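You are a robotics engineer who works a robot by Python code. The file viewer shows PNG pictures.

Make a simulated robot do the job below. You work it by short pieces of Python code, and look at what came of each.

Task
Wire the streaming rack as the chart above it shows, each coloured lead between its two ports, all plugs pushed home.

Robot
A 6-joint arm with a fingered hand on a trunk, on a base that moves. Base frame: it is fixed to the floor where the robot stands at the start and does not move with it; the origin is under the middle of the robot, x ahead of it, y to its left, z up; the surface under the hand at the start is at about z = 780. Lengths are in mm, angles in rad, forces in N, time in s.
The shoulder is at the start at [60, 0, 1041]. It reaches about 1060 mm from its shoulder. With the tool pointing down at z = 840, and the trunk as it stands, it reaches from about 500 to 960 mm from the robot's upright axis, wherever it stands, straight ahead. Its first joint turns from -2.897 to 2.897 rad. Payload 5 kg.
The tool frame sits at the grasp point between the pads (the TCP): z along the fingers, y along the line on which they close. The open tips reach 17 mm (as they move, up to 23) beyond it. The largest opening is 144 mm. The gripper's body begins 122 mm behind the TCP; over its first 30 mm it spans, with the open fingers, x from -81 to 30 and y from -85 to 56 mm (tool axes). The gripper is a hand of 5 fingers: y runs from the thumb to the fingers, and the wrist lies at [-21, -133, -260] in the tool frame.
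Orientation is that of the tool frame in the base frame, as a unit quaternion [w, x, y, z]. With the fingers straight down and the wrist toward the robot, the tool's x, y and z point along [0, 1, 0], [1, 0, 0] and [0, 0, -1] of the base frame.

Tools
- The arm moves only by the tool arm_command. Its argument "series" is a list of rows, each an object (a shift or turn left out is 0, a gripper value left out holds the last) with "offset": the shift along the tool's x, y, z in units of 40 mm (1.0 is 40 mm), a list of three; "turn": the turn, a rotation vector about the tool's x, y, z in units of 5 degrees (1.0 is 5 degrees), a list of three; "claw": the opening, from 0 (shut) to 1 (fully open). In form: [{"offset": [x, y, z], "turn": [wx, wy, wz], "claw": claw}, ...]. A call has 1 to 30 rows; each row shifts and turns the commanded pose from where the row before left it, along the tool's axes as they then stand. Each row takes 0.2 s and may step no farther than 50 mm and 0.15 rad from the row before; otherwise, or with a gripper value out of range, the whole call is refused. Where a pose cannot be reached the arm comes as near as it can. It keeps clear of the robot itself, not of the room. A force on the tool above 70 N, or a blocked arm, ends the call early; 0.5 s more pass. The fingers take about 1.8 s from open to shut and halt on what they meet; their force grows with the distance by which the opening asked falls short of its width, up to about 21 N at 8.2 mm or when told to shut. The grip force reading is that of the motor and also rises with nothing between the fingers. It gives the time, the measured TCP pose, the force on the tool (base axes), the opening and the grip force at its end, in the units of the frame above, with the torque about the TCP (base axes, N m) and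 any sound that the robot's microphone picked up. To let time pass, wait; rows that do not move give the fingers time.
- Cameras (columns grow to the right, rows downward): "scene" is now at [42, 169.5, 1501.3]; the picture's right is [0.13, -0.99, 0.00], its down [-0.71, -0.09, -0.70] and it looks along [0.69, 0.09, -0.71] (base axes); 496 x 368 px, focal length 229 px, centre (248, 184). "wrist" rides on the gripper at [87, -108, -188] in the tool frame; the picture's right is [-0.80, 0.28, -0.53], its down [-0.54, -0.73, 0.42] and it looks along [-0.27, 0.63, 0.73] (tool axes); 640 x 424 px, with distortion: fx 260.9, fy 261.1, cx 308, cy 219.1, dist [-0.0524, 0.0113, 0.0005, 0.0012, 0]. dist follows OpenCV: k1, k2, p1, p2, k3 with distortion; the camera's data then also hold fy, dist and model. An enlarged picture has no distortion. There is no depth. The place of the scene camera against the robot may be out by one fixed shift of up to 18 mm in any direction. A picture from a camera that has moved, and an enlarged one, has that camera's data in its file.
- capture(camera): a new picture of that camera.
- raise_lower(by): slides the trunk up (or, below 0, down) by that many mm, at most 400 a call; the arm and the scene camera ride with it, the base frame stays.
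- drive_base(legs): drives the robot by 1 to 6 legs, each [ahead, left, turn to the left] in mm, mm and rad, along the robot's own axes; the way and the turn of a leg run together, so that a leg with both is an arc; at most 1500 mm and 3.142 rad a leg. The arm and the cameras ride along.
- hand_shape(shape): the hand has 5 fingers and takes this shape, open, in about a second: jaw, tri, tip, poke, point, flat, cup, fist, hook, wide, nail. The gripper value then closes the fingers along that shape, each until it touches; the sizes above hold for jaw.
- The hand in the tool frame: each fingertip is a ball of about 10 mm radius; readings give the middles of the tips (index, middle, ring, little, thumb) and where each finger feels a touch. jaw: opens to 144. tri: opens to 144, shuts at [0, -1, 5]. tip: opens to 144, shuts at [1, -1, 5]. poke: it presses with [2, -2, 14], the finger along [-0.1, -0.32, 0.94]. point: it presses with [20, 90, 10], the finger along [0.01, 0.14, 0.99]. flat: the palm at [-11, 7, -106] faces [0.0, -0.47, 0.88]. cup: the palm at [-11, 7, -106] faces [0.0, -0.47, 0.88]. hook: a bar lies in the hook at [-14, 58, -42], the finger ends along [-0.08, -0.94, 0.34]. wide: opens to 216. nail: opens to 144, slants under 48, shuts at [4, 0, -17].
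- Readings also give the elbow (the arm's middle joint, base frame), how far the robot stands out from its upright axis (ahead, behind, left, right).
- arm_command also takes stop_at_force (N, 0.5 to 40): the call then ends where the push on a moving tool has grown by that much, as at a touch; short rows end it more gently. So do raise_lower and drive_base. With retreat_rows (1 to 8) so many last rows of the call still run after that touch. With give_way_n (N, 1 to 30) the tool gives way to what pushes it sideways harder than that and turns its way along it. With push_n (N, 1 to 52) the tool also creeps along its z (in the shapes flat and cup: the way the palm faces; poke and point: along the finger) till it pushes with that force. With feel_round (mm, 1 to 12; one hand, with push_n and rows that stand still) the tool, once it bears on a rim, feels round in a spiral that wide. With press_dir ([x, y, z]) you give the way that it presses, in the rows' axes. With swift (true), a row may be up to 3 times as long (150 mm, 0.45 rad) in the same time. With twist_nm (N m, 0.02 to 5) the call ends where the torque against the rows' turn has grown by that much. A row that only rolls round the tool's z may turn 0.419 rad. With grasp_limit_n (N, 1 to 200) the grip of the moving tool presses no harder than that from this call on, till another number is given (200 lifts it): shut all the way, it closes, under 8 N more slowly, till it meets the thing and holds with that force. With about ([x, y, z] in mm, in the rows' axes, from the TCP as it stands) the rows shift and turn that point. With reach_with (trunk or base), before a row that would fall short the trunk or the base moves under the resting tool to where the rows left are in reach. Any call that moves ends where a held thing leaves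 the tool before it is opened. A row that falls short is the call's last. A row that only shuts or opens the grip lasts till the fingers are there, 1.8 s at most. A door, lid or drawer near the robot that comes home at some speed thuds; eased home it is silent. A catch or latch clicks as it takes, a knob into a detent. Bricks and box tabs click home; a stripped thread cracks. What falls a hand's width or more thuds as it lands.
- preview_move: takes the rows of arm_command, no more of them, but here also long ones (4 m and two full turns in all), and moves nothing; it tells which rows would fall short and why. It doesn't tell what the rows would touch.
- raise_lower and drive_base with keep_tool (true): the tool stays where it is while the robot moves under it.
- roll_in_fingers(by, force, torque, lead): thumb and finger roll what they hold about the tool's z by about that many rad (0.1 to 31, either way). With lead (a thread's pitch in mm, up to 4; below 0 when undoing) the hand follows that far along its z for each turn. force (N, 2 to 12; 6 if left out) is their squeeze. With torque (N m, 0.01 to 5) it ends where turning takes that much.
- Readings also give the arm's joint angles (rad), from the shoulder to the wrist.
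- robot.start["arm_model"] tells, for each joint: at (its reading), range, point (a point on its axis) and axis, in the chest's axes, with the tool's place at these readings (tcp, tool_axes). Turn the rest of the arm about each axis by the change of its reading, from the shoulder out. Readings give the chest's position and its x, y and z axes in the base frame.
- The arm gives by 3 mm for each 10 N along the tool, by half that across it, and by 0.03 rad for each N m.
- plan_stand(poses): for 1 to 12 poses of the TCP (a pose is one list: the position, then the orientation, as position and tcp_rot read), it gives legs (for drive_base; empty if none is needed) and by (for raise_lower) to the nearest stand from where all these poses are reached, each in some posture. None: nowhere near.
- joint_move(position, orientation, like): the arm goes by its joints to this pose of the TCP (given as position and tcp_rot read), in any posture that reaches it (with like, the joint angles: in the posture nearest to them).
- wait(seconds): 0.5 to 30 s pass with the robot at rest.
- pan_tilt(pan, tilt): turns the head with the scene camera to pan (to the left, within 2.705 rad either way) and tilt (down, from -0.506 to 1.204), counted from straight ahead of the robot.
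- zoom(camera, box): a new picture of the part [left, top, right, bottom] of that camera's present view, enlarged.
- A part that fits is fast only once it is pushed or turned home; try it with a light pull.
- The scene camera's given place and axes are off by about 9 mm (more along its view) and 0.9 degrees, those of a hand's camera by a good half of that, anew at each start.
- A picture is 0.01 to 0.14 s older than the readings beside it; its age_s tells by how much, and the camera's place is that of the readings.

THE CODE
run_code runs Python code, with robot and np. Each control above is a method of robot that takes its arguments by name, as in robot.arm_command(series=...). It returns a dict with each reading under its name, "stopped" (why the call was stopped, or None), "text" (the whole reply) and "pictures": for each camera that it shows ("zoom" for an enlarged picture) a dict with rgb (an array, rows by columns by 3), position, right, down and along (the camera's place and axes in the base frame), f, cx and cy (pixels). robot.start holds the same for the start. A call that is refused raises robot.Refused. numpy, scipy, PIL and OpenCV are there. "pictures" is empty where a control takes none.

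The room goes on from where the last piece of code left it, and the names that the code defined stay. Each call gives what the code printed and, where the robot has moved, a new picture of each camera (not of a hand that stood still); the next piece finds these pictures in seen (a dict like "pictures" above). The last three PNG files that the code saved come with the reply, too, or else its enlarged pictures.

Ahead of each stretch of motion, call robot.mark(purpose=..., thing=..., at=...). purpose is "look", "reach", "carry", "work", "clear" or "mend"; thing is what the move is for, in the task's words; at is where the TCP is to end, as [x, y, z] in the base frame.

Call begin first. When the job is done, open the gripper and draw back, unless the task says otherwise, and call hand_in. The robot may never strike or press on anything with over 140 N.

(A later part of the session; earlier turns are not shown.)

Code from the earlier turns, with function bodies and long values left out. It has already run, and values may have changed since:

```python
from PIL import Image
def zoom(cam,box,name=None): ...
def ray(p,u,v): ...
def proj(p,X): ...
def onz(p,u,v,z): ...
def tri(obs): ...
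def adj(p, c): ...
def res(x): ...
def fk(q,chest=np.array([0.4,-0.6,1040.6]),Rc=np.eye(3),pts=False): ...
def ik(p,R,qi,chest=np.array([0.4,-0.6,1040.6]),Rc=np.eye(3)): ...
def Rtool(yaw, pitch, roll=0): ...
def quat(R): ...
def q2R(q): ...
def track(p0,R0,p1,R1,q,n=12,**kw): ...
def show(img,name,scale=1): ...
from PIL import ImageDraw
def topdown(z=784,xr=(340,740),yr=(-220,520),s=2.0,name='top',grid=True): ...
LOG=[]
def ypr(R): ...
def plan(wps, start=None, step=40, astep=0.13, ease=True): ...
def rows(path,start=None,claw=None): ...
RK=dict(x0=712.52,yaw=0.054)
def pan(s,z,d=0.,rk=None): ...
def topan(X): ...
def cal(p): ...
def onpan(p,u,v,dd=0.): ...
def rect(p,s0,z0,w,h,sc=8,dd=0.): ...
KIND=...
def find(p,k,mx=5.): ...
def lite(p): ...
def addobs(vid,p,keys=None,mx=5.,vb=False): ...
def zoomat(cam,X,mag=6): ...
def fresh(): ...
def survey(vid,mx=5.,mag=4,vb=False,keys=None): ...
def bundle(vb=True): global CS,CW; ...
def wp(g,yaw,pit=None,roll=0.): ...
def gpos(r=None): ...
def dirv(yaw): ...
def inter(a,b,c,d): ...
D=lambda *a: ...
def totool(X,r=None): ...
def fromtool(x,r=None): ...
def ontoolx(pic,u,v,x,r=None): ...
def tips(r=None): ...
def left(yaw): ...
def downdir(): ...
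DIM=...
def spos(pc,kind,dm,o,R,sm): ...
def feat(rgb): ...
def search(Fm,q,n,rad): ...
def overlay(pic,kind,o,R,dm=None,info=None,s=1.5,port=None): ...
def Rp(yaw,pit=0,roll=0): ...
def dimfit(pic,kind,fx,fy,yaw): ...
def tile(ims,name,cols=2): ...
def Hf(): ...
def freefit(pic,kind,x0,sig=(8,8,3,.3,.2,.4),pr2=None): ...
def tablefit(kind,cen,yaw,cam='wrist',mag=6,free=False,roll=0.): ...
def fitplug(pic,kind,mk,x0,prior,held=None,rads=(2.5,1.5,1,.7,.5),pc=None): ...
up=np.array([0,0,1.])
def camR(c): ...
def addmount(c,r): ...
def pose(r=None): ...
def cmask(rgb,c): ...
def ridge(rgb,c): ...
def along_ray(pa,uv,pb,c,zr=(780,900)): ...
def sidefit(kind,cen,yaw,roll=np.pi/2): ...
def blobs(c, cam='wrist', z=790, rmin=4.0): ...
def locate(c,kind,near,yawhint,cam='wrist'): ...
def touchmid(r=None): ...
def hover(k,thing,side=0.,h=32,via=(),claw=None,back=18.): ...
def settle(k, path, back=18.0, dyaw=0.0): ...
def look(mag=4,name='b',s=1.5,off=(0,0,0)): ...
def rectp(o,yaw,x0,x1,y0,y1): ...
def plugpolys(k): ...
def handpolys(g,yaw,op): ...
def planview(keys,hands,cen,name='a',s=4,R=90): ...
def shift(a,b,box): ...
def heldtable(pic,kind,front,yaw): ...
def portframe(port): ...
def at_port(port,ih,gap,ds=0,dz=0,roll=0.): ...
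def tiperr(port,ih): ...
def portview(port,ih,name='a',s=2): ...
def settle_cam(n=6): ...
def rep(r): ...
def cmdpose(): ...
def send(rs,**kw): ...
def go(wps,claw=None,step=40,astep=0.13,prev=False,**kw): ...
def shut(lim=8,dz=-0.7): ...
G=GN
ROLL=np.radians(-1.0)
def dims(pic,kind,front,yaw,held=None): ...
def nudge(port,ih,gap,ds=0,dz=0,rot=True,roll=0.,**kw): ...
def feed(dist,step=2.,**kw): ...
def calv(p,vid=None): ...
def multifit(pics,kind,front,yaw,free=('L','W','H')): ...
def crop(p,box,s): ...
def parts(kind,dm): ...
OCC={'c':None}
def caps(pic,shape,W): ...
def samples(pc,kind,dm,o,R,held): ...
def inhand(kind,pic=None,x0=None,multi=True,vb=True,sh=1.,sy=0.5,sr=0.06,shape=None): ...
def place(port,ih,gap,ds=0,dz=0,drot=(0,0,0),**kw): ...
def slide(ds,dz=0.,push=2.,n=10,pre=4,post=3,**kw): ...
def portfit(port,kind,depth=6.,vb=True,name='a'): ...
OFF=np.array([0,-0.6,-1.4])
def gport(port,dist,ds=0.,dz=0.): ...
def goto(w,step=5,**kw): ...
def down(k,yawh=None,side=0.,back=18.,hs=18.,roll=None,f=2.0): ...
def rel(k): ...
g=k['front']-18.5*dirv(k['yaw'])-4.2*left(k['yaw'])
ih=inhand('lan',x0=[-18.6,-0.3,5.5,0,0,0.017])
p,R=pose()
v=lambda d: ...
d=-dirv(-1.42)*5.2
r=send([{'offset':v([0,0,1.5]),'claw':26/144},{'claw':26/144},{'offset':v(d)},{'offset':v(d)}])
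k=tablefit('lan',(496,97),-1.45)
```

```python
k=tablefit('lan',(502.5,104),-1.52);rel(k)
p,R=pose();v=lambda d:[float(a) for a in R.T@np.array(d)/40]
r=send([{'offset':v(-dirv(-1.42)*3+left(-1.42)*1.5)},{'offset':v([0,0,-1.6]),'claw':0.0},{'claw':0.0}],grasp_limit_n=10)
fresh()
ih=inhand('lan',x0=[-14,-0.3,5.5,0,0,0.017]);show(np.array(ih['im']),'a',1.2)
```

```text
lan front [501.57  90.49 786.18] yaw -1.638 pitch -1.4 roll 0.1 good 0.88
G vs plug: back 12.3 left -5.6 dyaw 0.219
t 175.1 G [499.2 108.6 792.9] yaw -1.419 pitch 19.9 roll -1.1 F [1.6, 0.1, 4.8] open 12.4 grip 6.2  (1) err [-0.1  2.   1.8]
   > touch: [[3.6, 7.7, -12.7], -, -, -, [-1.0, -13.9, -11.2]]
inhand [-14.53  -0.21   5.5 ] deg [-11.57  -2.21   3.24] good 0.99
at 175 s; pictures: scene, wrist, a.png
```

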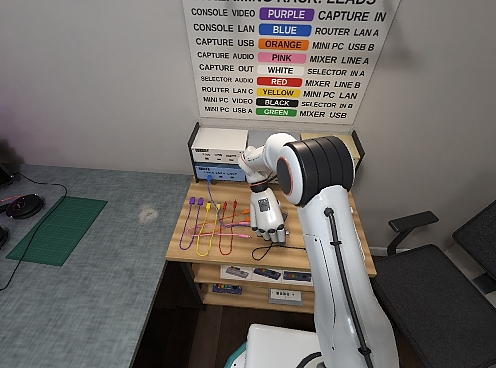

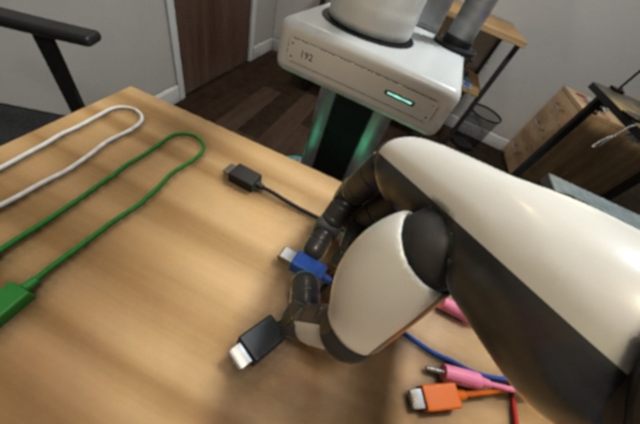

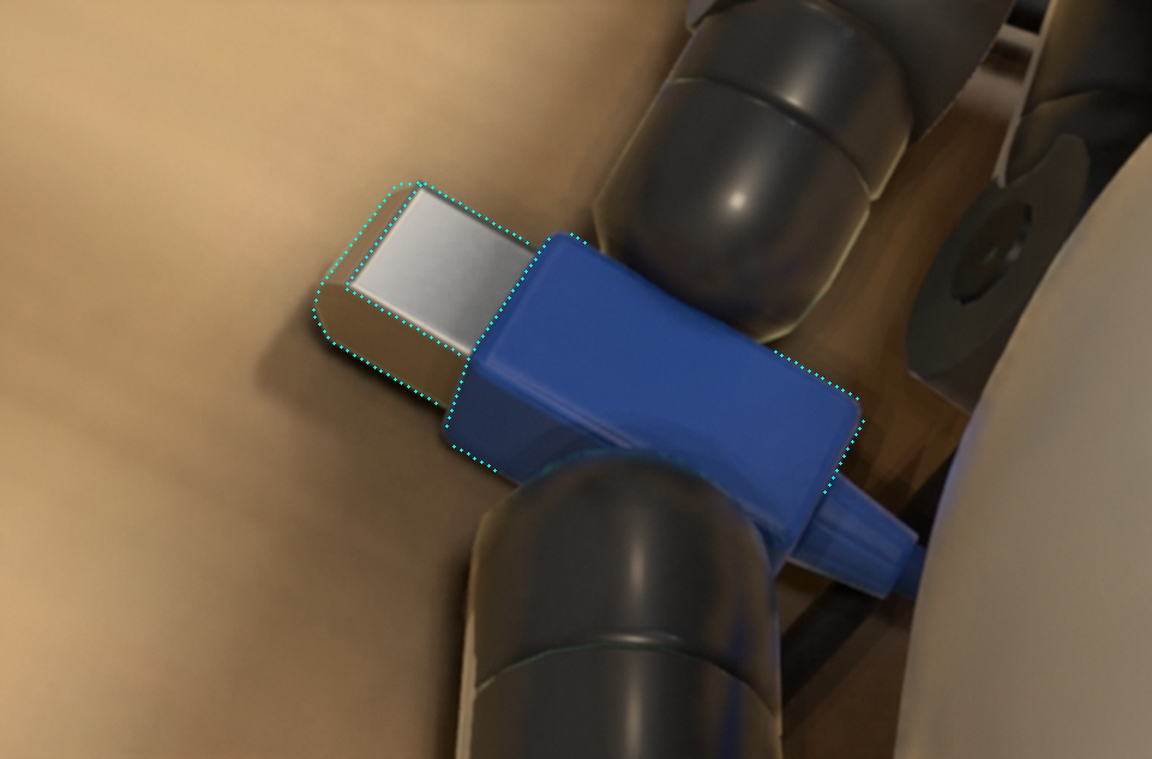

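```python
send([{'claw':0.0}],grasp_limit_n=14)
gt=gport('con_lan',14.5+13.2+16,0,5.5)
robot.mark(purpose='carry',thing='blue lead plug to CONSOLE LAN',at=[float(a) for a in wp(gt,0.05)[0]])
g0=gpos()
r=goto([wp(g0+[0,2,14],-1.42,roll=ROLL)],step=7)
r=go([wp(g0+[8,25,75],-1.25,roll=ROLL),wp([555,290,950],-0.55,roll=ROLL),wp(gt+[-35,-8,6],0.0,roll=ROLL),wp(gt,RK['yaw'],roll=ROLL)],step=36)
fresh()
ih=inhand('lan',x0=[-14.5,-0.3,5.5,0,0,0.017]);show(np.array(ih['im']),'a',1.2);tiperr('con_lan',ih)
look(2.5,'b',1.3,off=(15,0,0));
```

```text
t 175.8 G [498.1 106.6 789.6] yaw -1.418 pitch 19.9 roll -1.1 F [1.4, -0.3, 3.0] open 10.6 grip 14.1  (1) err [-1.3  0.1 -1.5]
   > mean force: [1.04, -0.14, 2.8]
   > touch: [[6.0, 5.1, -16.4], -, -, -, [1.9, -11.1, -16.7]]
t 177.2 G [497.7 106.5 803.9] yaw -1.419 pitch 19.9 roll -1.3 F [0.5, -0.3, 0.2] open 9.2 grip 6.4  (1) err [-1.7 -2.1 -1.2]
   > touch: [[4.9, 6.0, -15.4], -, -, -, [2.2, -9.7, -17.2]]
t 180.6 G [659.5 414.2 931.3] yaw 0.049 pitch 19.6 roll -1.3 F [0.4, 1.1, -0.2] open 7.9 grip 6.1  (1) err [ 0.3 -3.2 -2.7]
   > touch: [[5.2, 4.8, -16.0], -, -, -, [1.6, -10.1, -16.5]]
inhand [-14.71  -0.49   6.46] deg [-3.63 -0.38  4.17] good 0.93
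tip vs port (in, left, up) [-14.98  -3.77  -4.94] angles [-3.62 -0.66  2.86]
at 181 s; pictures: scene, wrist, a.png, b.png
```

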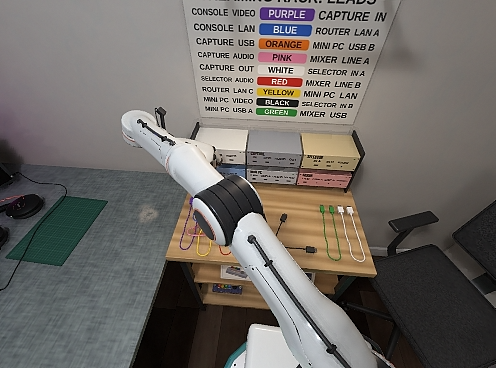

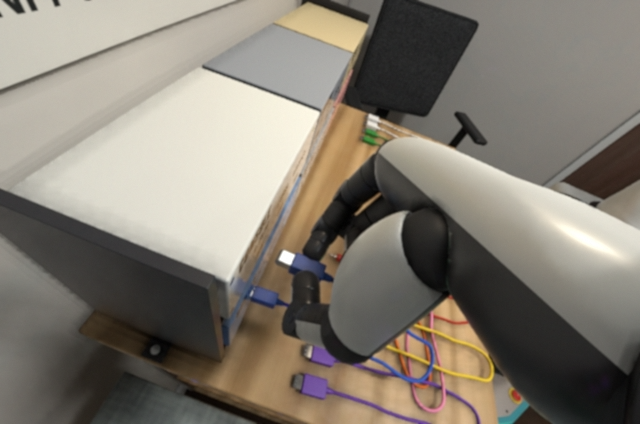

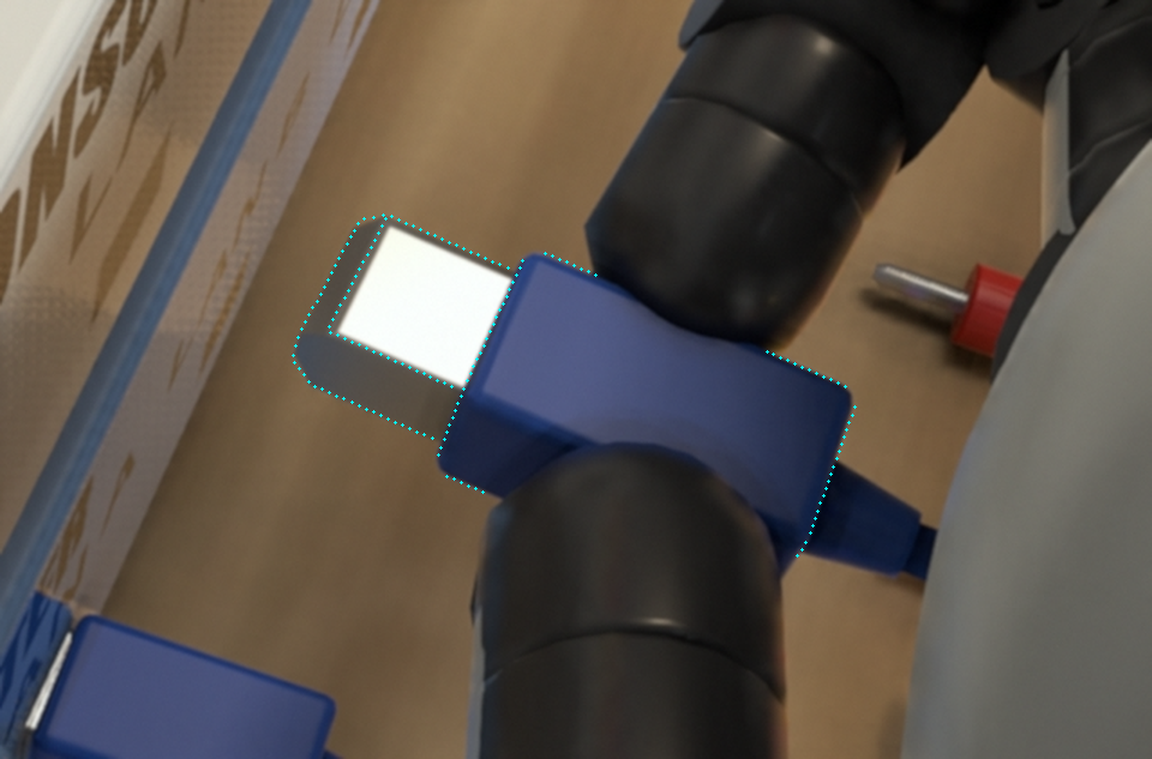

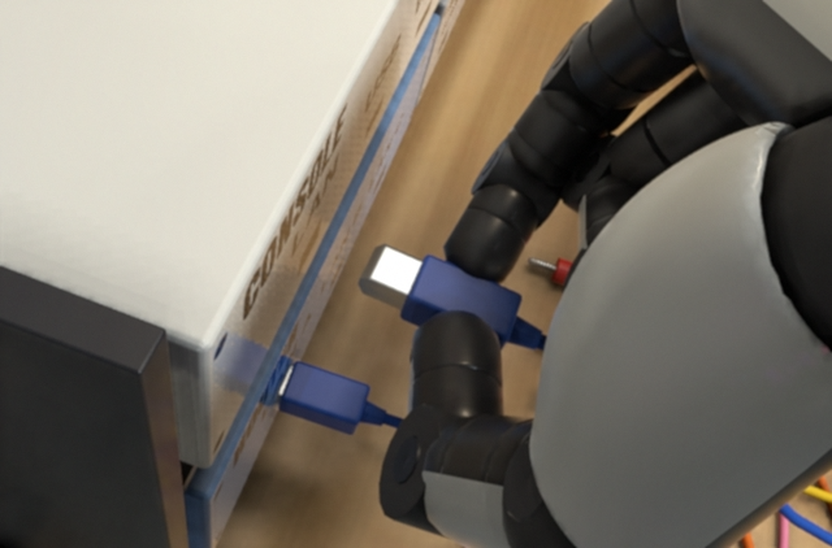

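```python
robot.mark(purpose='work',thing='blue lead plug into CONSOLE LAN',at=[float(a) for a in at_port('con_lan',ih,-13)[0]])
r=place('con_lan',ih,1.5,1.1,-1.2,drot=(0.035,0,-0.03))
fresh()
ih=inhand('lan',x0=ih['x']);show(np.array(ih['im']),'a',1.2);e=tiperr('con_lan',ih)
```

```text
t 182.2 G [673.6 420.6 936.9] yaw 0.080 pitch 20.0 roll -2.8 F [0.4, -0.5, -0.4] open 7.8 grip 6.3  (1) err [ 1.2 -1.5 -1.1]
   > touch: [[5.2, 5.2, -14.9], -, -, -, [3.3, -9.9, -17.0]]
inhand [-14.71  -0.4    6.68] deg [-4.04 -0.5   5.17] good 0.91
tip vs port (in, left, up) [-0.55  2.47  0.49] angles [-2.26 -0.32  2.41]
at 182 s; pictures: scene, wrist, a.png
```

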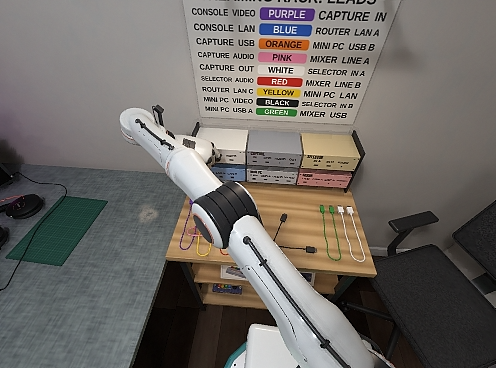

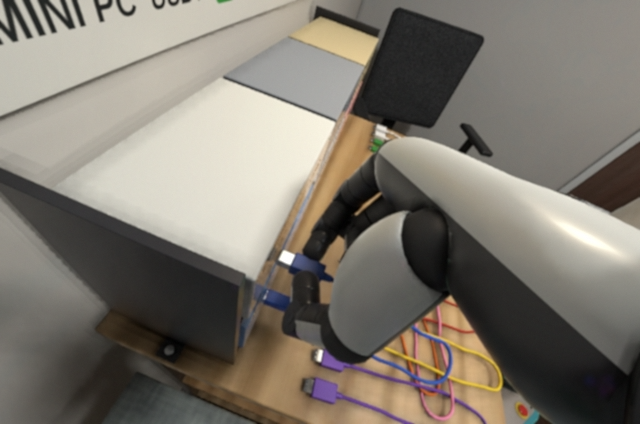

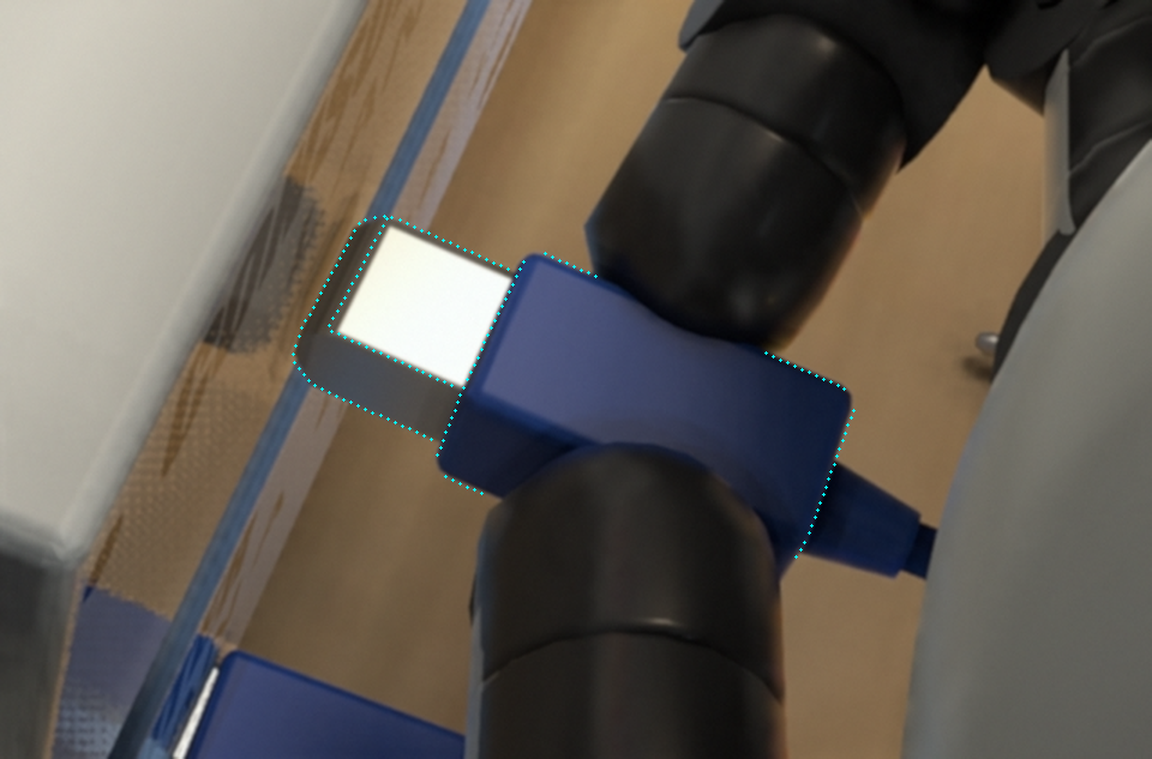

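```python
def sweep(port,ih,start=1.6,end=-1.6,push=2.,n=9,post=3,pre=2,dzo=0.,dso=0.,**kw):
    # press lightly on the panel and wipe the tip across the mouth, from the left to the right
    e=tiperr(port,ih)-OFF-np.array([0,dso,dzo]);R=pose()[1];L=left(RK['yaw']);v=lambda d:[float(a) for a in R.T@d/40]
    rs=[{'offset':v((L*(start-e[1])-up*e[2])/2)}]*2+[{}]*pre+[{'offset':v(L*(end-start)/n)}]*n+[{}]*post
    r=send(rs,push_n=push,press_dir=[float(a) for a in R.T@dirv(RK['yaw'])],**kw)
    return r
r=sweep('con_lan',ih)
fresh()
ih=inhand('lan',x0=ih['x']);show(np.array(ih['im']),'a',1.2);e=tiperr('con_lan',ih)
```

```text
tip vs port (in, left, up) [-0.55  2.47  0.49] angles [-2.26 -0.32  2.41]
t 185.7 G [676.7 416.7 934.6] yaw 0.078 pitch 20.0 roll -2.7 F [-2.0, -1.1, -0.2] open 8.4 grip 13.4  (1) err 
   > mean force: [-2.88, -0.82, 0.05]
   > touch: [[3.5, 4.3, -15.3], -, -, -, [1.1, -10.8, -17.0]]
inhand [-13.96  -0.1    6.41] deg [ 2.12 -2.72  5.23] good 0.88
tip vs port (in, left, up) [ 1.2   0.96 -2.68] angles [ 3.68 -2.77  2.49]
at 186 s; pictures: scene, wrist, a.png
```

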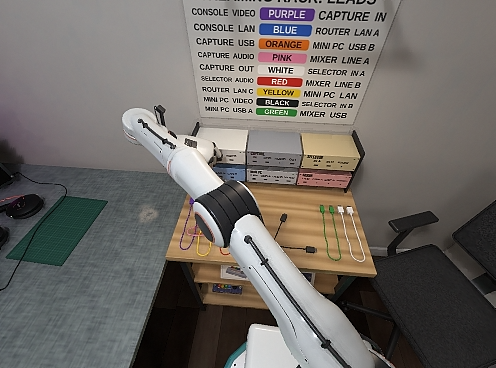

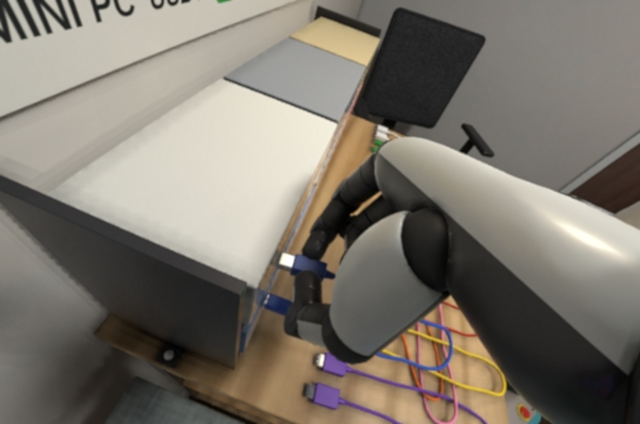

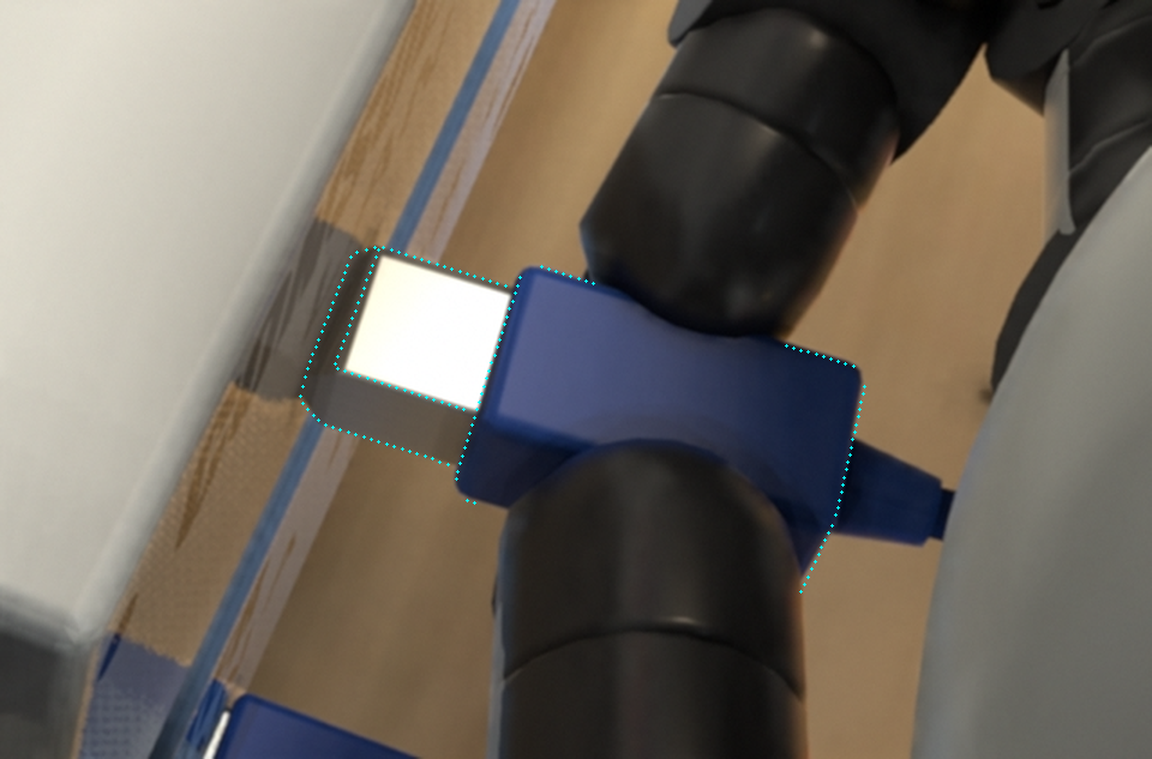

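```python
def mv(dx=0,ds=0,dz=0,n=1,rot=None,claw=None,**kw):
    R=pose()[1];d=Rp(RK['yaw'])@np.array([dx,ds,dz],float)/n;row={'offset':[float(a) for a in R.T@d/40]}
    if claw is not None: row['claw']=claw/144
    return send([dict(row) for i in range(n)],**kw)
r=mv(-2.2,0.3,0.8,claw=0,grasp_limit_n=200)
fresh()
ih=inhand('lan',x0=ih['x']);show(np.array(ih['im']),'a',1.2);e=tiperr('con_lan',ih)
```

```text
t 187.1 G [673.1 415.8 936.6] yaw 0.079 pitch 20.0 roll -2.8 F [0.1, -0.1, 0.3] open 8.3 grip 9.6  (1) err [-1.4 -1.1  1.3]
   > touch: [[4.8, 5.0, -16.1], -, -, -, [2.5, -9.7, -17.8]]
inhand [-14.61   0.06   6.41] deg [ 0.7 -0.5  5.6] good 0.86
tip vs port (in, left, up) [-1.49 -0.45  0.43] angles [ 2.4  -0.55  2.84]
at 187 s; pictures: scene, wrist, a.png
```

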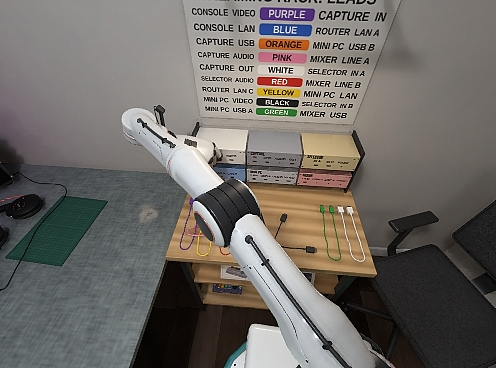

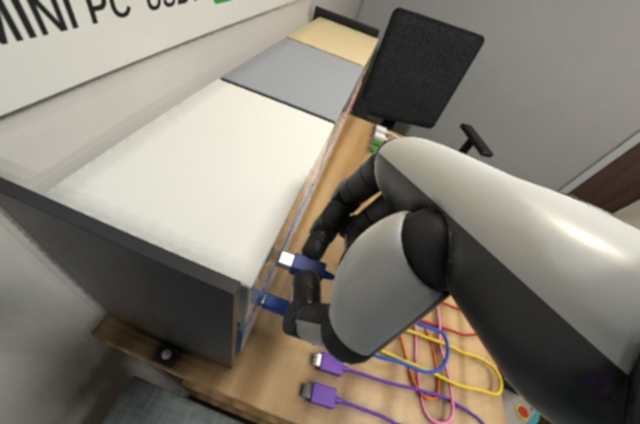

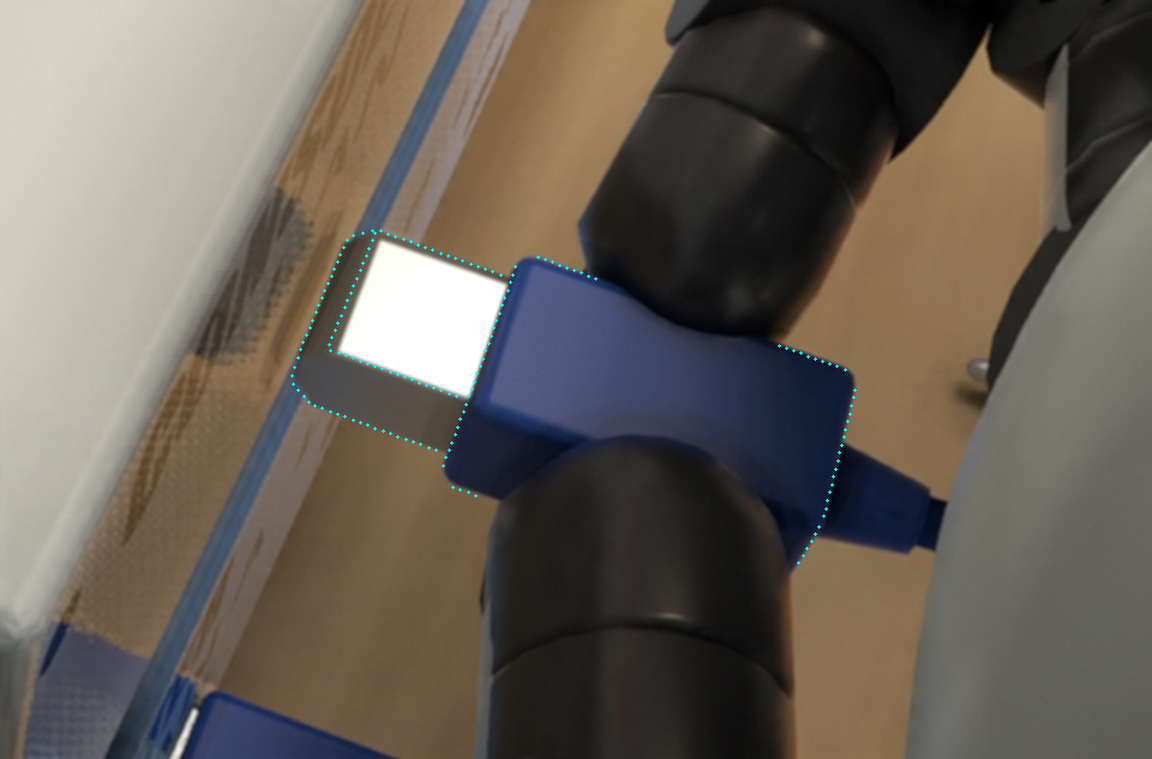

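```python
def slit(port,ih=None,name='b',mag=6,half=16,gain=2.2):
    o,R=portframe(port);pic=zoomat('wrist',o,mag);pc=cal(pic);dm=DIM[KIND[port]] if port in KIND else None
    c=proj(pc,o)[0];s=pc['f']/((o-pc['position'])@pc['along']);h=int(half*s)
    x0,y0=int(c[0]-h),int(c[1]-h);K=900/(2*h)
    im=Image.fromarray(np.clip(pic['rgb'].astype(float)*gain,0,255).astype(np.uint8)).crop((x0,y0,x0+2*h,y0+2*h)).resize((900,900),Image.BICUBIC)
    d=ImageDraw.Draw(im);w,hh=dm['sw']/2+.5,dm['sh']/2+.5
    for a,b in((w,hh),(w,-hh),(-w,-hh),(-w,hh)):
        q=(proj(pc,o+R@(OFF+[0,a,b]))[0]+.5-[x0,y0])*K;d.ellipse([q[0]-3,q[1]-3,q[0]+3,q[1]+3],fill=(255,0,255) if b>0 else (0,255,0))
    im.save(name+'.png');print('px/mm',s*K)
print(DIM,KIND)
slit('con_lan')
```

```text
{'lan': {'L': np.float64(27.980069864021942), 'W': np.float64(14.570740245320524), 'H': np.float64(13.278214333398127), 'sw': np.float64(11.798325906759683), 'sh': np.float64(8.002967289913789), 'sl': np.float64(13.166116999954584), 'ch': 2.0, 'cy': 0.1, 'r': 1.0, 'cz': 2.0}, 'usb': {'L': 28, 'W': 15.6, 'H': 10, 'sw': 12, 'sh': 4.5, 'sl': 10.3, 'ch': 2.0, 'cy': 0.1, 'r': 1.0, 'cz': 1.6}, 'hdmi': {'L': 28.2, 'W': 19.6, 'H': 12, 'sw': 14, 'sh': 4.5, 'sl': 9.2, 'ch': 2.0, 'cy': 0.1, 'r': 1.0, 'cz': 1.6}, 'aud': {'L': 28, 'W': 11.5, 'H': 11.5, 'sw': 3.5, 'sh': 3.5, 'sl': 13, 'ch': 1.5, 'cy': 1.0, 'r': 0.5}} {'con_lan': 'lan', 'con_usb': 'usb', 'con_vid': 'hdmi', 'rt_a': 'lan', 'rt_b': 'lan', 'rt_c': 'lan', 'cap_in': 'hdmi', 'cap_usb': 'usb', 'cap_aud': 'aud', 'cap_out': 'hdmi', 'pc_lan': 'lan', 'pc_a': 'usb', 'pc_b': 'usb', 'pc_vid': 'hdmi', 'sel_a': 'hdmi', 'sel_b': 'hdmi', 'sel_aud': 'aud', 'mx_usb': 'usb', 'mx_a': 'aud', 'mx_b': 'aud', 'mx_ph': 'aud', 'sL0': 'scr', 'sL1': 'scr', 'sL2': 'scr', 'sL3': 'scr', 'sL4':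 'scr', 'sL5': 'scr', 'sL6': 'scr', 'sL7': 'scr', 'sM0': 'scr', 'sM1': 'scr', 'sM2': 'scr', 'sM3': 'scr', 'sM4': 'scr', 'sM5': 'scr', 'sM6': 'scr', 'sM7': 'scr', 'sR0': 'scr', 'sR1': 'scr', 'sR2': 'scr', 'sR3': 'scr', 'sR4': 'scr', 'sR5': 'scr', 'sR6': 'scr', 'sR7': 'scr'}
px/mm 28.345959536746765
at 187 s; pictures: b.png
```

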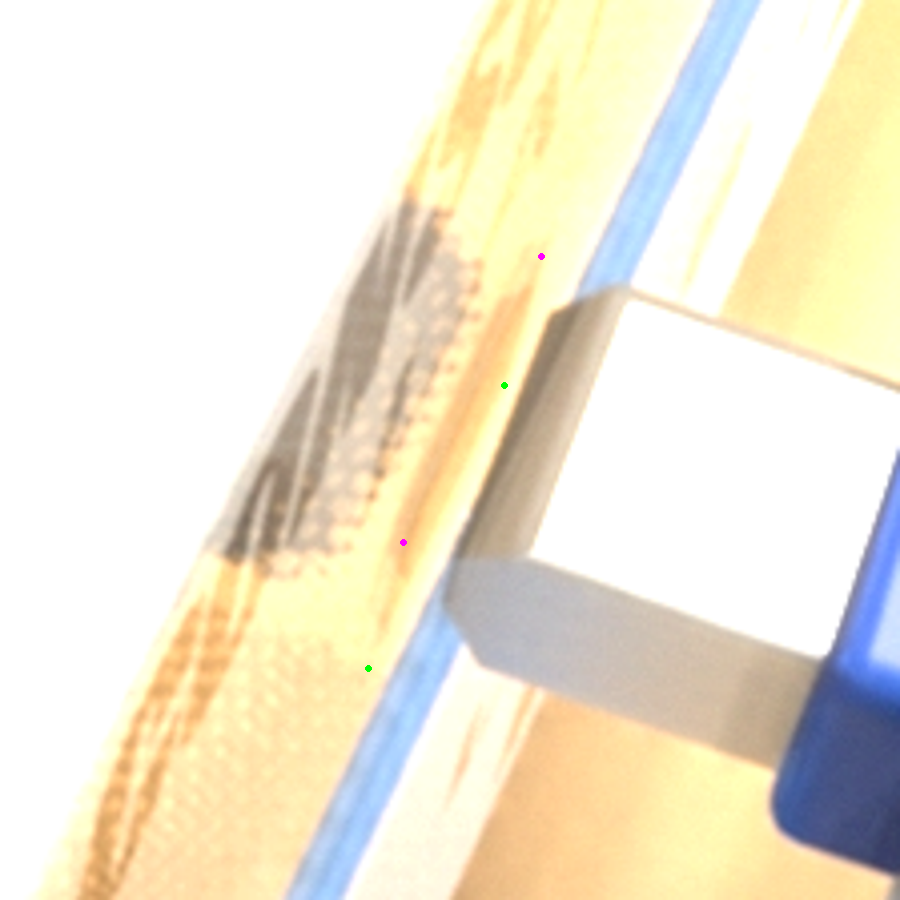

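```python
r=sweep('con_lan',ih,start=0.8,end=-0.9,n=6,pre=1,post=3,push=2.5)
fresh()
ih=inhand('lan',x0=ih['x']);show(np.array(ih['im']),'a',1.2);e=tiperr('con_lan',ih)
```

```text
tip vs port (in, left, up) [-1.49 -0.45  0.43] angles [ 2.4  -0.55  2.84]
t 189.8 G [678.9 415.3 935. ] yaw 0.079 pitch 20.0 roll -2.7 F [-1.6, 1.2, 0.3] open 7.6 grip 9.9  (1) err 
   > mean force: [-1.76, 0.37, 0.02]
   > touch: [[3.7, 5.3, -14.7], -, -, -, [2.3, -10.7, -16.4]]
inhand [-13.81   0.02   6.72] deg [4.85 6.65 5.41] good 0.92
tip vs port (in, left, up) [3.92 0.99 1.74] angles [6.88 6.37 2.69]
at 190 s; pictures: scene, wrist, a.png
```

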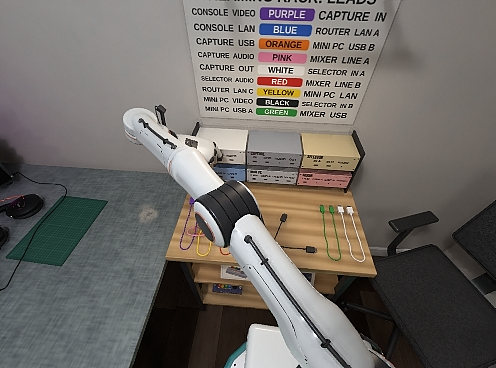

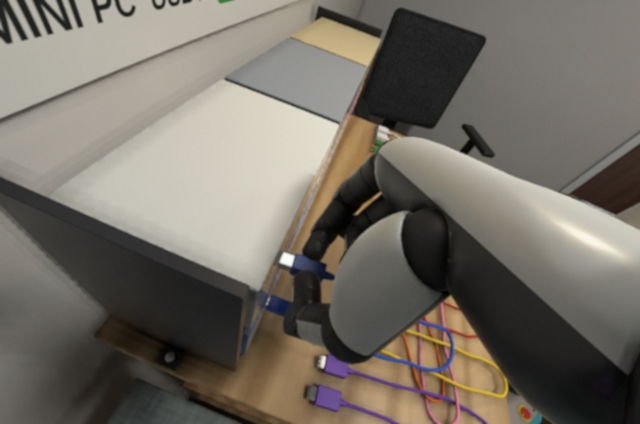

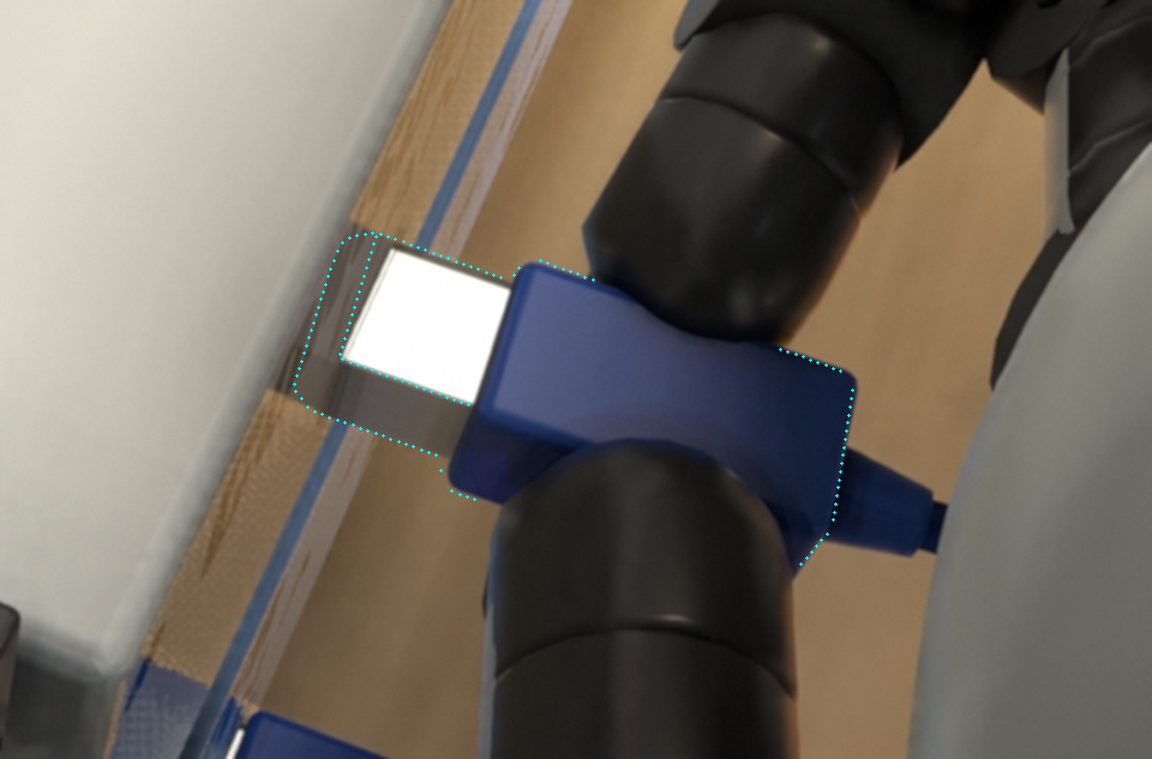

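```python
def gerr(port):
    o,R=portframe(port);e=R.T@(gpos()-o)-OFF;print('G vs port (in,left,up)',e);return e
def drive(port,push,ds=0.,dz=0.,dyaw=0.,droll=0.,n=3,post=5,**kw):
    p,R=pose();a=np.array(ypr(R));R1=Rtool(a[0]+dyaw,a[1],a[2]+droll);g=gpos()+left(RK['yaw'])*ds+up*dz
    P=plan([(g-R1@G,ypr(R1))],start=(p,R),step=1e3,astep=1e3,ease=False)
    row=rows(P,start=(p,R))[0];row={k:[x/n for x in v] for k,v in row.items()}
    return send([dict(row) for i in range(n)]+[{}]*post,push_n=push,press_dir=[float(x) for x in R.T@dirv(RK['yaw'])],**kw)
gerr('con_lan')
r=drive('con_lan',8.,ds=2.2,dyaw=-0.03,post=4)
gerr('con_lan');x=portfit('con_lan','lan',6)
```

```text
G vs port (in,left,up) [-24.06  -2.95   6.4 ]
t 191.4 G [681.3 417.8 933.1] yaw 0.055 pitch 20.0 roll -2.8 F [-5.1, -1.6, 0.9] open 7.6 grip 20.7  (1) err 
   > mean force: [-3.71, -0.84, 0.69]
   > touch: [[3.6, 4.6, -12.9], -, -, -, [1.9, -9.4, -14.1]]
G vs port (in,left,up) [-21.51  -0.57   4.53]
in port: depth 6.4 of 13.2, left 0.4 up -1.0 deg [0.99 3.07 0.78] good 0.98
at 192 s; pictures: scene, wrist, a.png
```

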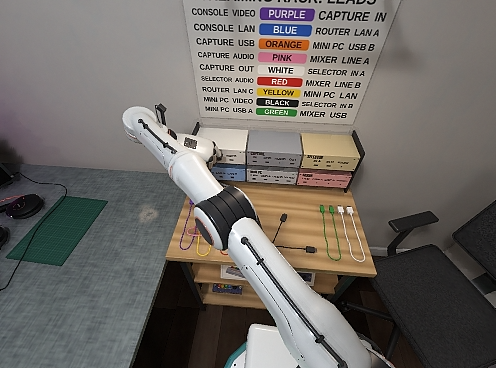

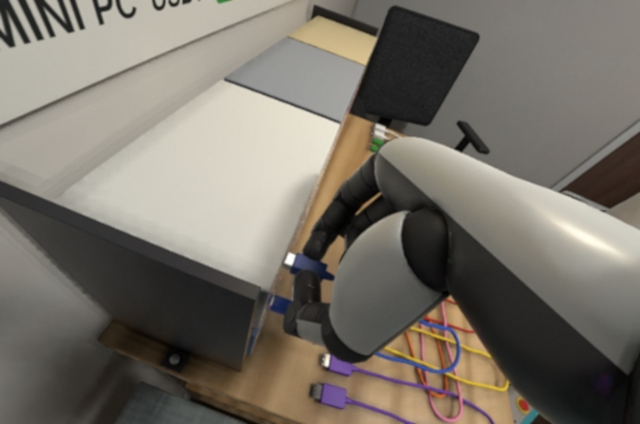

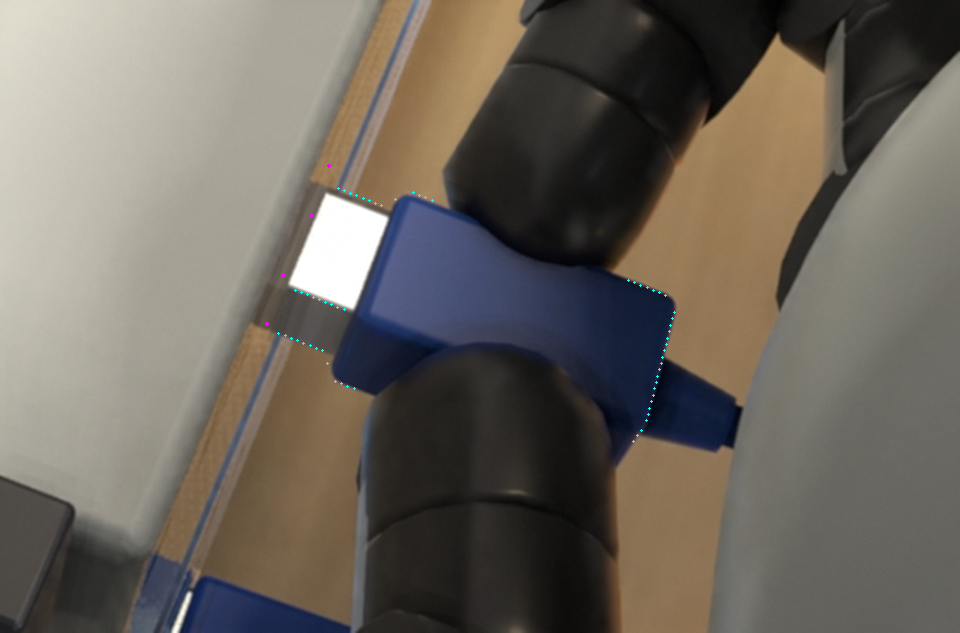

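```python
r=drive('con_lan',24.,n=1,post=6)
gerr('con_lan');x=portfit('con_lan','lan',10)
```

```text
t 192.5 G [689.1 418.6 934.6] yaw 0.049 pitch 20.0 roll -2.5 F [-13.4, -4.0, 0.7] open 7.6 grip 20.9  (1) err 
   > mean force: [-10.83, -4.42, 1.05]
   > touch: [[3.5, 5.8, -13.1], -, -, -, [1.3, -8.7, -13.6]]
   > out of reach, approached as far as the arm can: row 4 (row 4: the arm is stretched; short by 0.0 mm and 0.0 rad)
   > heard: snap
G vs port (in,left,up) [-13.66  -0.16   6.06]
in port: depth 13.4 of 13.2, left 0.2 up -0.4 deg [0.68 2.12 0.05] good 0.97
at 193 s; pictures: scene, wrist, a.png
```

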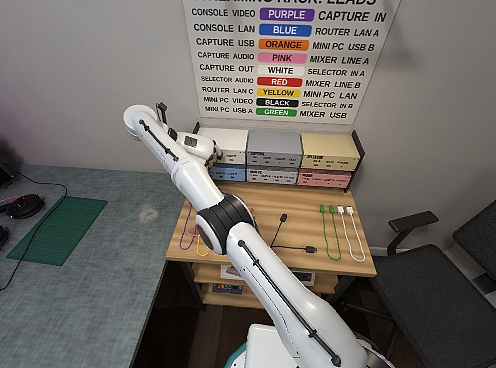

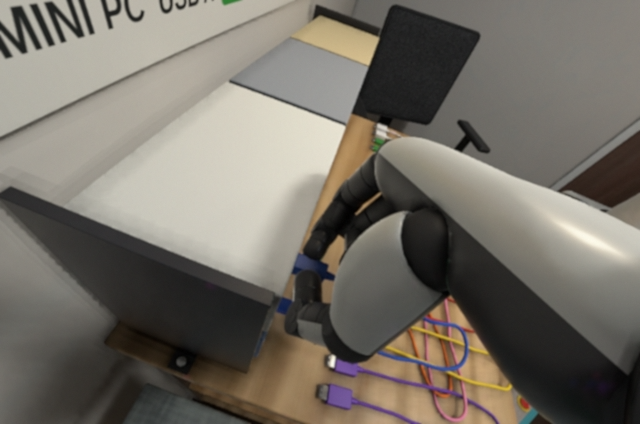

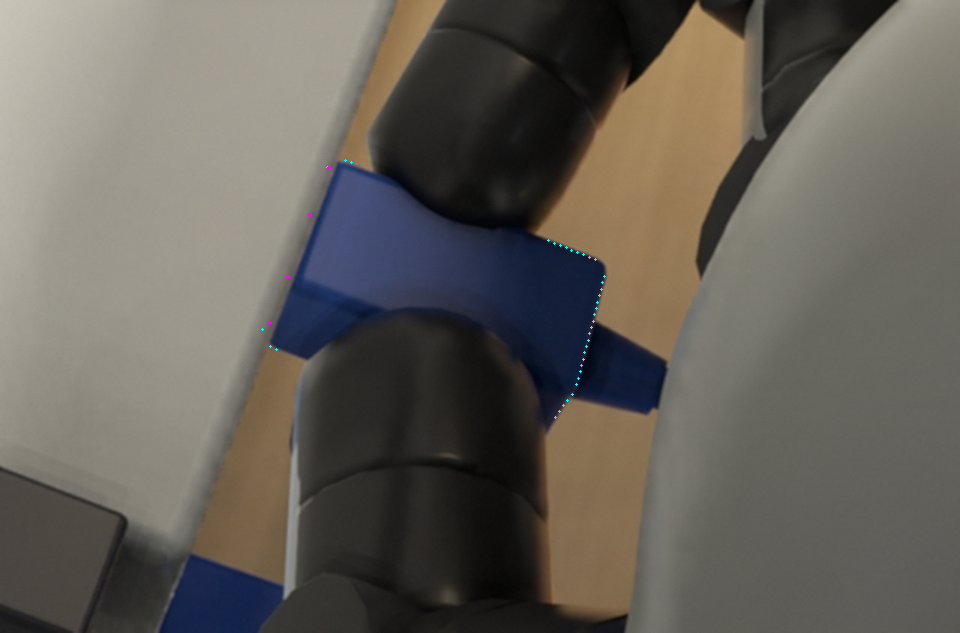

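```python
def tug(n=4,f=3.):
    R=pose()[1];return send([{}]*n,push_n=f,press_dir=[float(a) for a in -R.T@dirv(RK['yaw'])])
r=tug()
gerr('con_lan')
for r in LOG:
    t=[l for l in r['text'].split('\n') if l.startswith('touch')]
    if t and r['grasp_force']<=2: print(r['time'],r['shape'],r['opening'],r['contact_force'],r['fingertips'][0],r['fingertips'][4],t[0],np.round(r['position'],1))
```

```text
t 193.7 G [685.3 417.8 932.8] yaw 0.056 pitch 19.9 roll -2.7 F [6.4, 2.6, 0.0] open 7.0 grip 21.2  (1) err 
   > mean force: [1.37, 0.78, 0.0]
   > touch: [[3.2, 4.6, -14.0], -, -, -, [2.6, -9.4, -15.0]]
G vs port (in,left,up) [-17.5   -0.8    4.24]
8.6 nail 26.6 [0.6, -0.3, 6.1] [1.7, 24.3, -15.1] [4.2, -24.1, -19.5] touch: [-, -, -, -, [0.1, -31.3, -10.0]] [492.9 -10.  783.1]
9.7 nail 26.1 [-0.5, 0.5, 3.7] [1.7, 24.3, -15.1] [3.2, -26.3, -16.4] touch: [-, -, -, -, [-1.8, -33.0, -9.1]] [490.4 -11.1 785.1]
17.4 tip 25.0 [0.0, -0.4, 1.0] [0.0, 23.0, 6.1] [0.6, -24.6, 4.0] touch: [[-6.8, 24.1, 16.9], -, -, -, -] [482.1  -8.8 797.9]
30.8 nail 27.5 [0.8, -0.4, 4.8] [2.6, 23.7, -16.1] [3.4, -24.9, -18.2] touch: [[-0.3, 36.1, -10.9], -, -, -, -] [632.6 112.9 780.9]
32.0 nail 27.5 [0.2, 0.0, 1.5] [2.6, 23.7, -16.1] [3.4, -24.9, -18.2] touch: [[-1.6, 39.0, -11.6], -, -, -, -] [632.4 113.  781.4]
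34.9 nail 27.5 [-0.6, 0.5, 1.3] [2.7, 24.3, -16.1] [3.4, -24.9, -18.2] touch: [[-2.8, 17.4, -6.8], -, -, -, -] [638.5 134.3 775.2]
46.1 nail 29.8 [-1.2, -0.9, 3.5] [3.1, 24.3, -15.7] [3.2, -29.6, -18.0] touch: [-, -, -, -, [-4.0, -32.1, -8.0]] [441.9   4.7 775. ]
52.2 nail 16.2 [0.0, 0.1, 0.5] [3.9, 18.9, -16.0] [2.7, -19.2, -17.7] touch: [[-4.1, 18.5, -7.5], -, -, -, -] [556.1 266.4 783.6]
80.2 nail 26.4 [-0.6, -0.7, 2.7] [3.9, 23.7, -15.6] [3.5, -23.3, -18.4] touch: [-, -, -, -, [-3.3, -42.0, -13.1]] [539.7  40.3 783.7]
81.2 nail 26.7 [-0.9, -1.4, 1.6] [3.9, 23.7, -15.6] [3.4, -24.5, -17.8] touch: [-, -, -, -, [-3.6, -43.6, -12.6]] [539.8  40.7 783.9]
88.0 tip 24.1 [-0.4, -0.1, 0.3] [1.0, 21.8, 6.6] [-0.2, -23.4, 4.1] touch: [-, -, -, -, [-8.4, -24.5, 15.9]] [530.3  36.7 798.9]
110.5 nail 28.1 [0.3, -0.1, 1.8] [2.9, 23.5, -16.5] [2.6, -24.3, -18.1] touch: [-, -, -, -, [-3.9, -28.0, -7.9]] [665.5 371.  774.6]
111.8 nail 21.5 [-0.3, -1.0, 0.0] [4.6, 22.5, -15.7] [3.1, -21.8, -18.1] touch: [-, -, -, -, [-3.9, -26.2, -6.3]] [665.4 387.2 775.7]
116.3 nail 24.0 [0.8, 0.7, 0.4] [2.9, 23.0, -15.4] [2.3, -23.3, -16.8] touch: [-, -, -, -, [-4.3, -27.4, -6.6]] [654.2 374.4 775.7]
118.7 nail 24.3 [-0.5, -0.8, 0.9] [3.8, 23.4, -15.5] [3.6, -23.3, -17.4] touch: [-, -, -, -, [-2.1, -18.1, -7.2]] [670.  389.1 775.3]
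169.0 nail 27.4 [-0.2, 0.6, 2.0] [2.7, 24.1, -16.1] [2.6, -25.5, -19.0] touch: [-, -, -, -, [-1.8, -16.4, -7.7]] [501.   80.  774.7]
170.1 nail 27.5 [1.0, -0.9, 2.3] [2.7, 24.1, -16.1] [4.5, -24.0, -17.8] touch: [-, -, -, -, [-2.1, -19.2, -6.6]] [498.8  89.8 775. ]
at 194 s; pictures: scene, wrist
```

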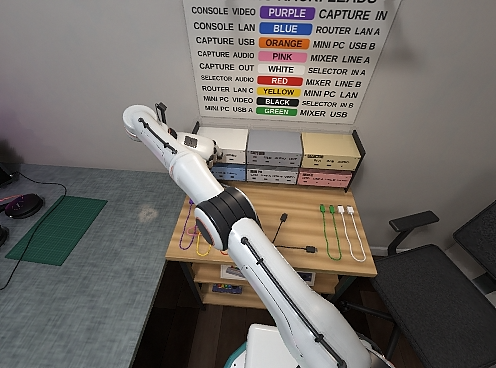

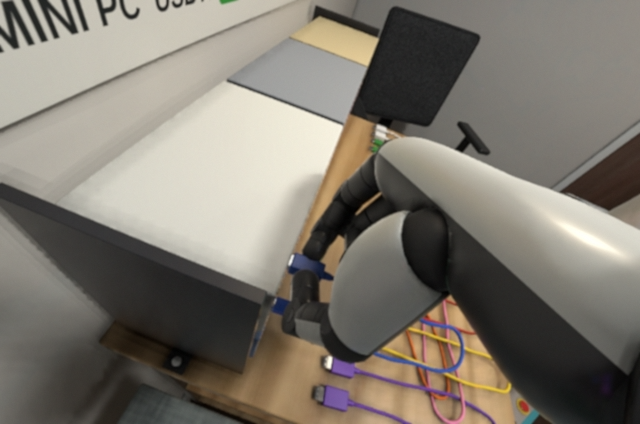

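```python
x=portfit('con_lan','lan',12)
```

```text
in port: depth 11.8 of 13.2, left 0.8 up -1.0 deg [ 0.76  2.89 -0.14] good 1.00
at 194 s; pictures: a.png
```

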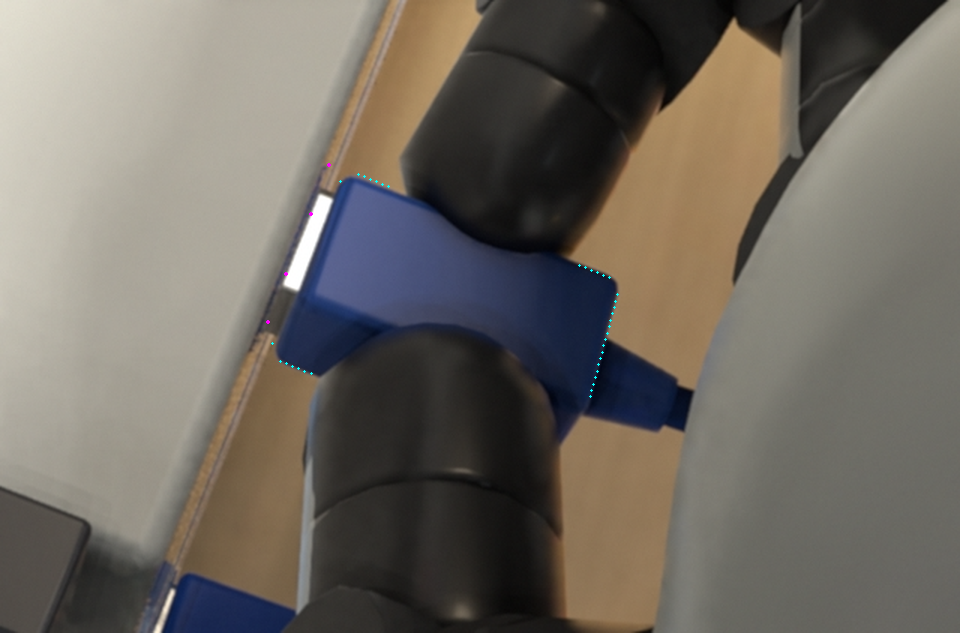

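```python
r=drive('con_lan',9.,n=1,post=5,ds=0.4,dz=0.8)
x=portfit('con_lan','lan',12,name='b')
robot.mark(purpose='clear',thing='blue lead plug in CONSOLE LAN',at=[float(a) for a in pose()[0]+[-30,0,25]])
r=send([{'claw':26/144}],grasp_limit_n=14)
x=portfit('con_lan','lan',12)
```

```text
t 195.2 G [689.  419.6 934.2] yaw 0.050 pitch 20.0 roll -2.6 F [-9.3, -3.9, 0.1] open 7.3 grip 21.1  (1) err 
   > mean force: [-11.05, -4.66, 0.07]
   > touch: [[2.5, 5.8, -13.3], -, -, -, [0.9, -8.6, -14.7]]
in port: depth 13.7 of 13.2, left 0.9 up -0.8 deg [0.5  2.54 0.09] good 0.97
t 197.1 G [690.2 419.  933.9] yaw 0.051 pitch 20.0 roll -2.7 F [-1.1, -0.3, 0.2] open 27.0 grip 0.1  (1) err [ 1.1 -0.6 -0.4]
   > mean force: [-2.37, -2.23, 0.04]
in port: depth 14.1 of 13.2, left 0.1 up -1.0 deg [ 1.38  2.69 -0.37] good 0.98
at 197 s; pictures: scene, wrist, b.png, a.png
```

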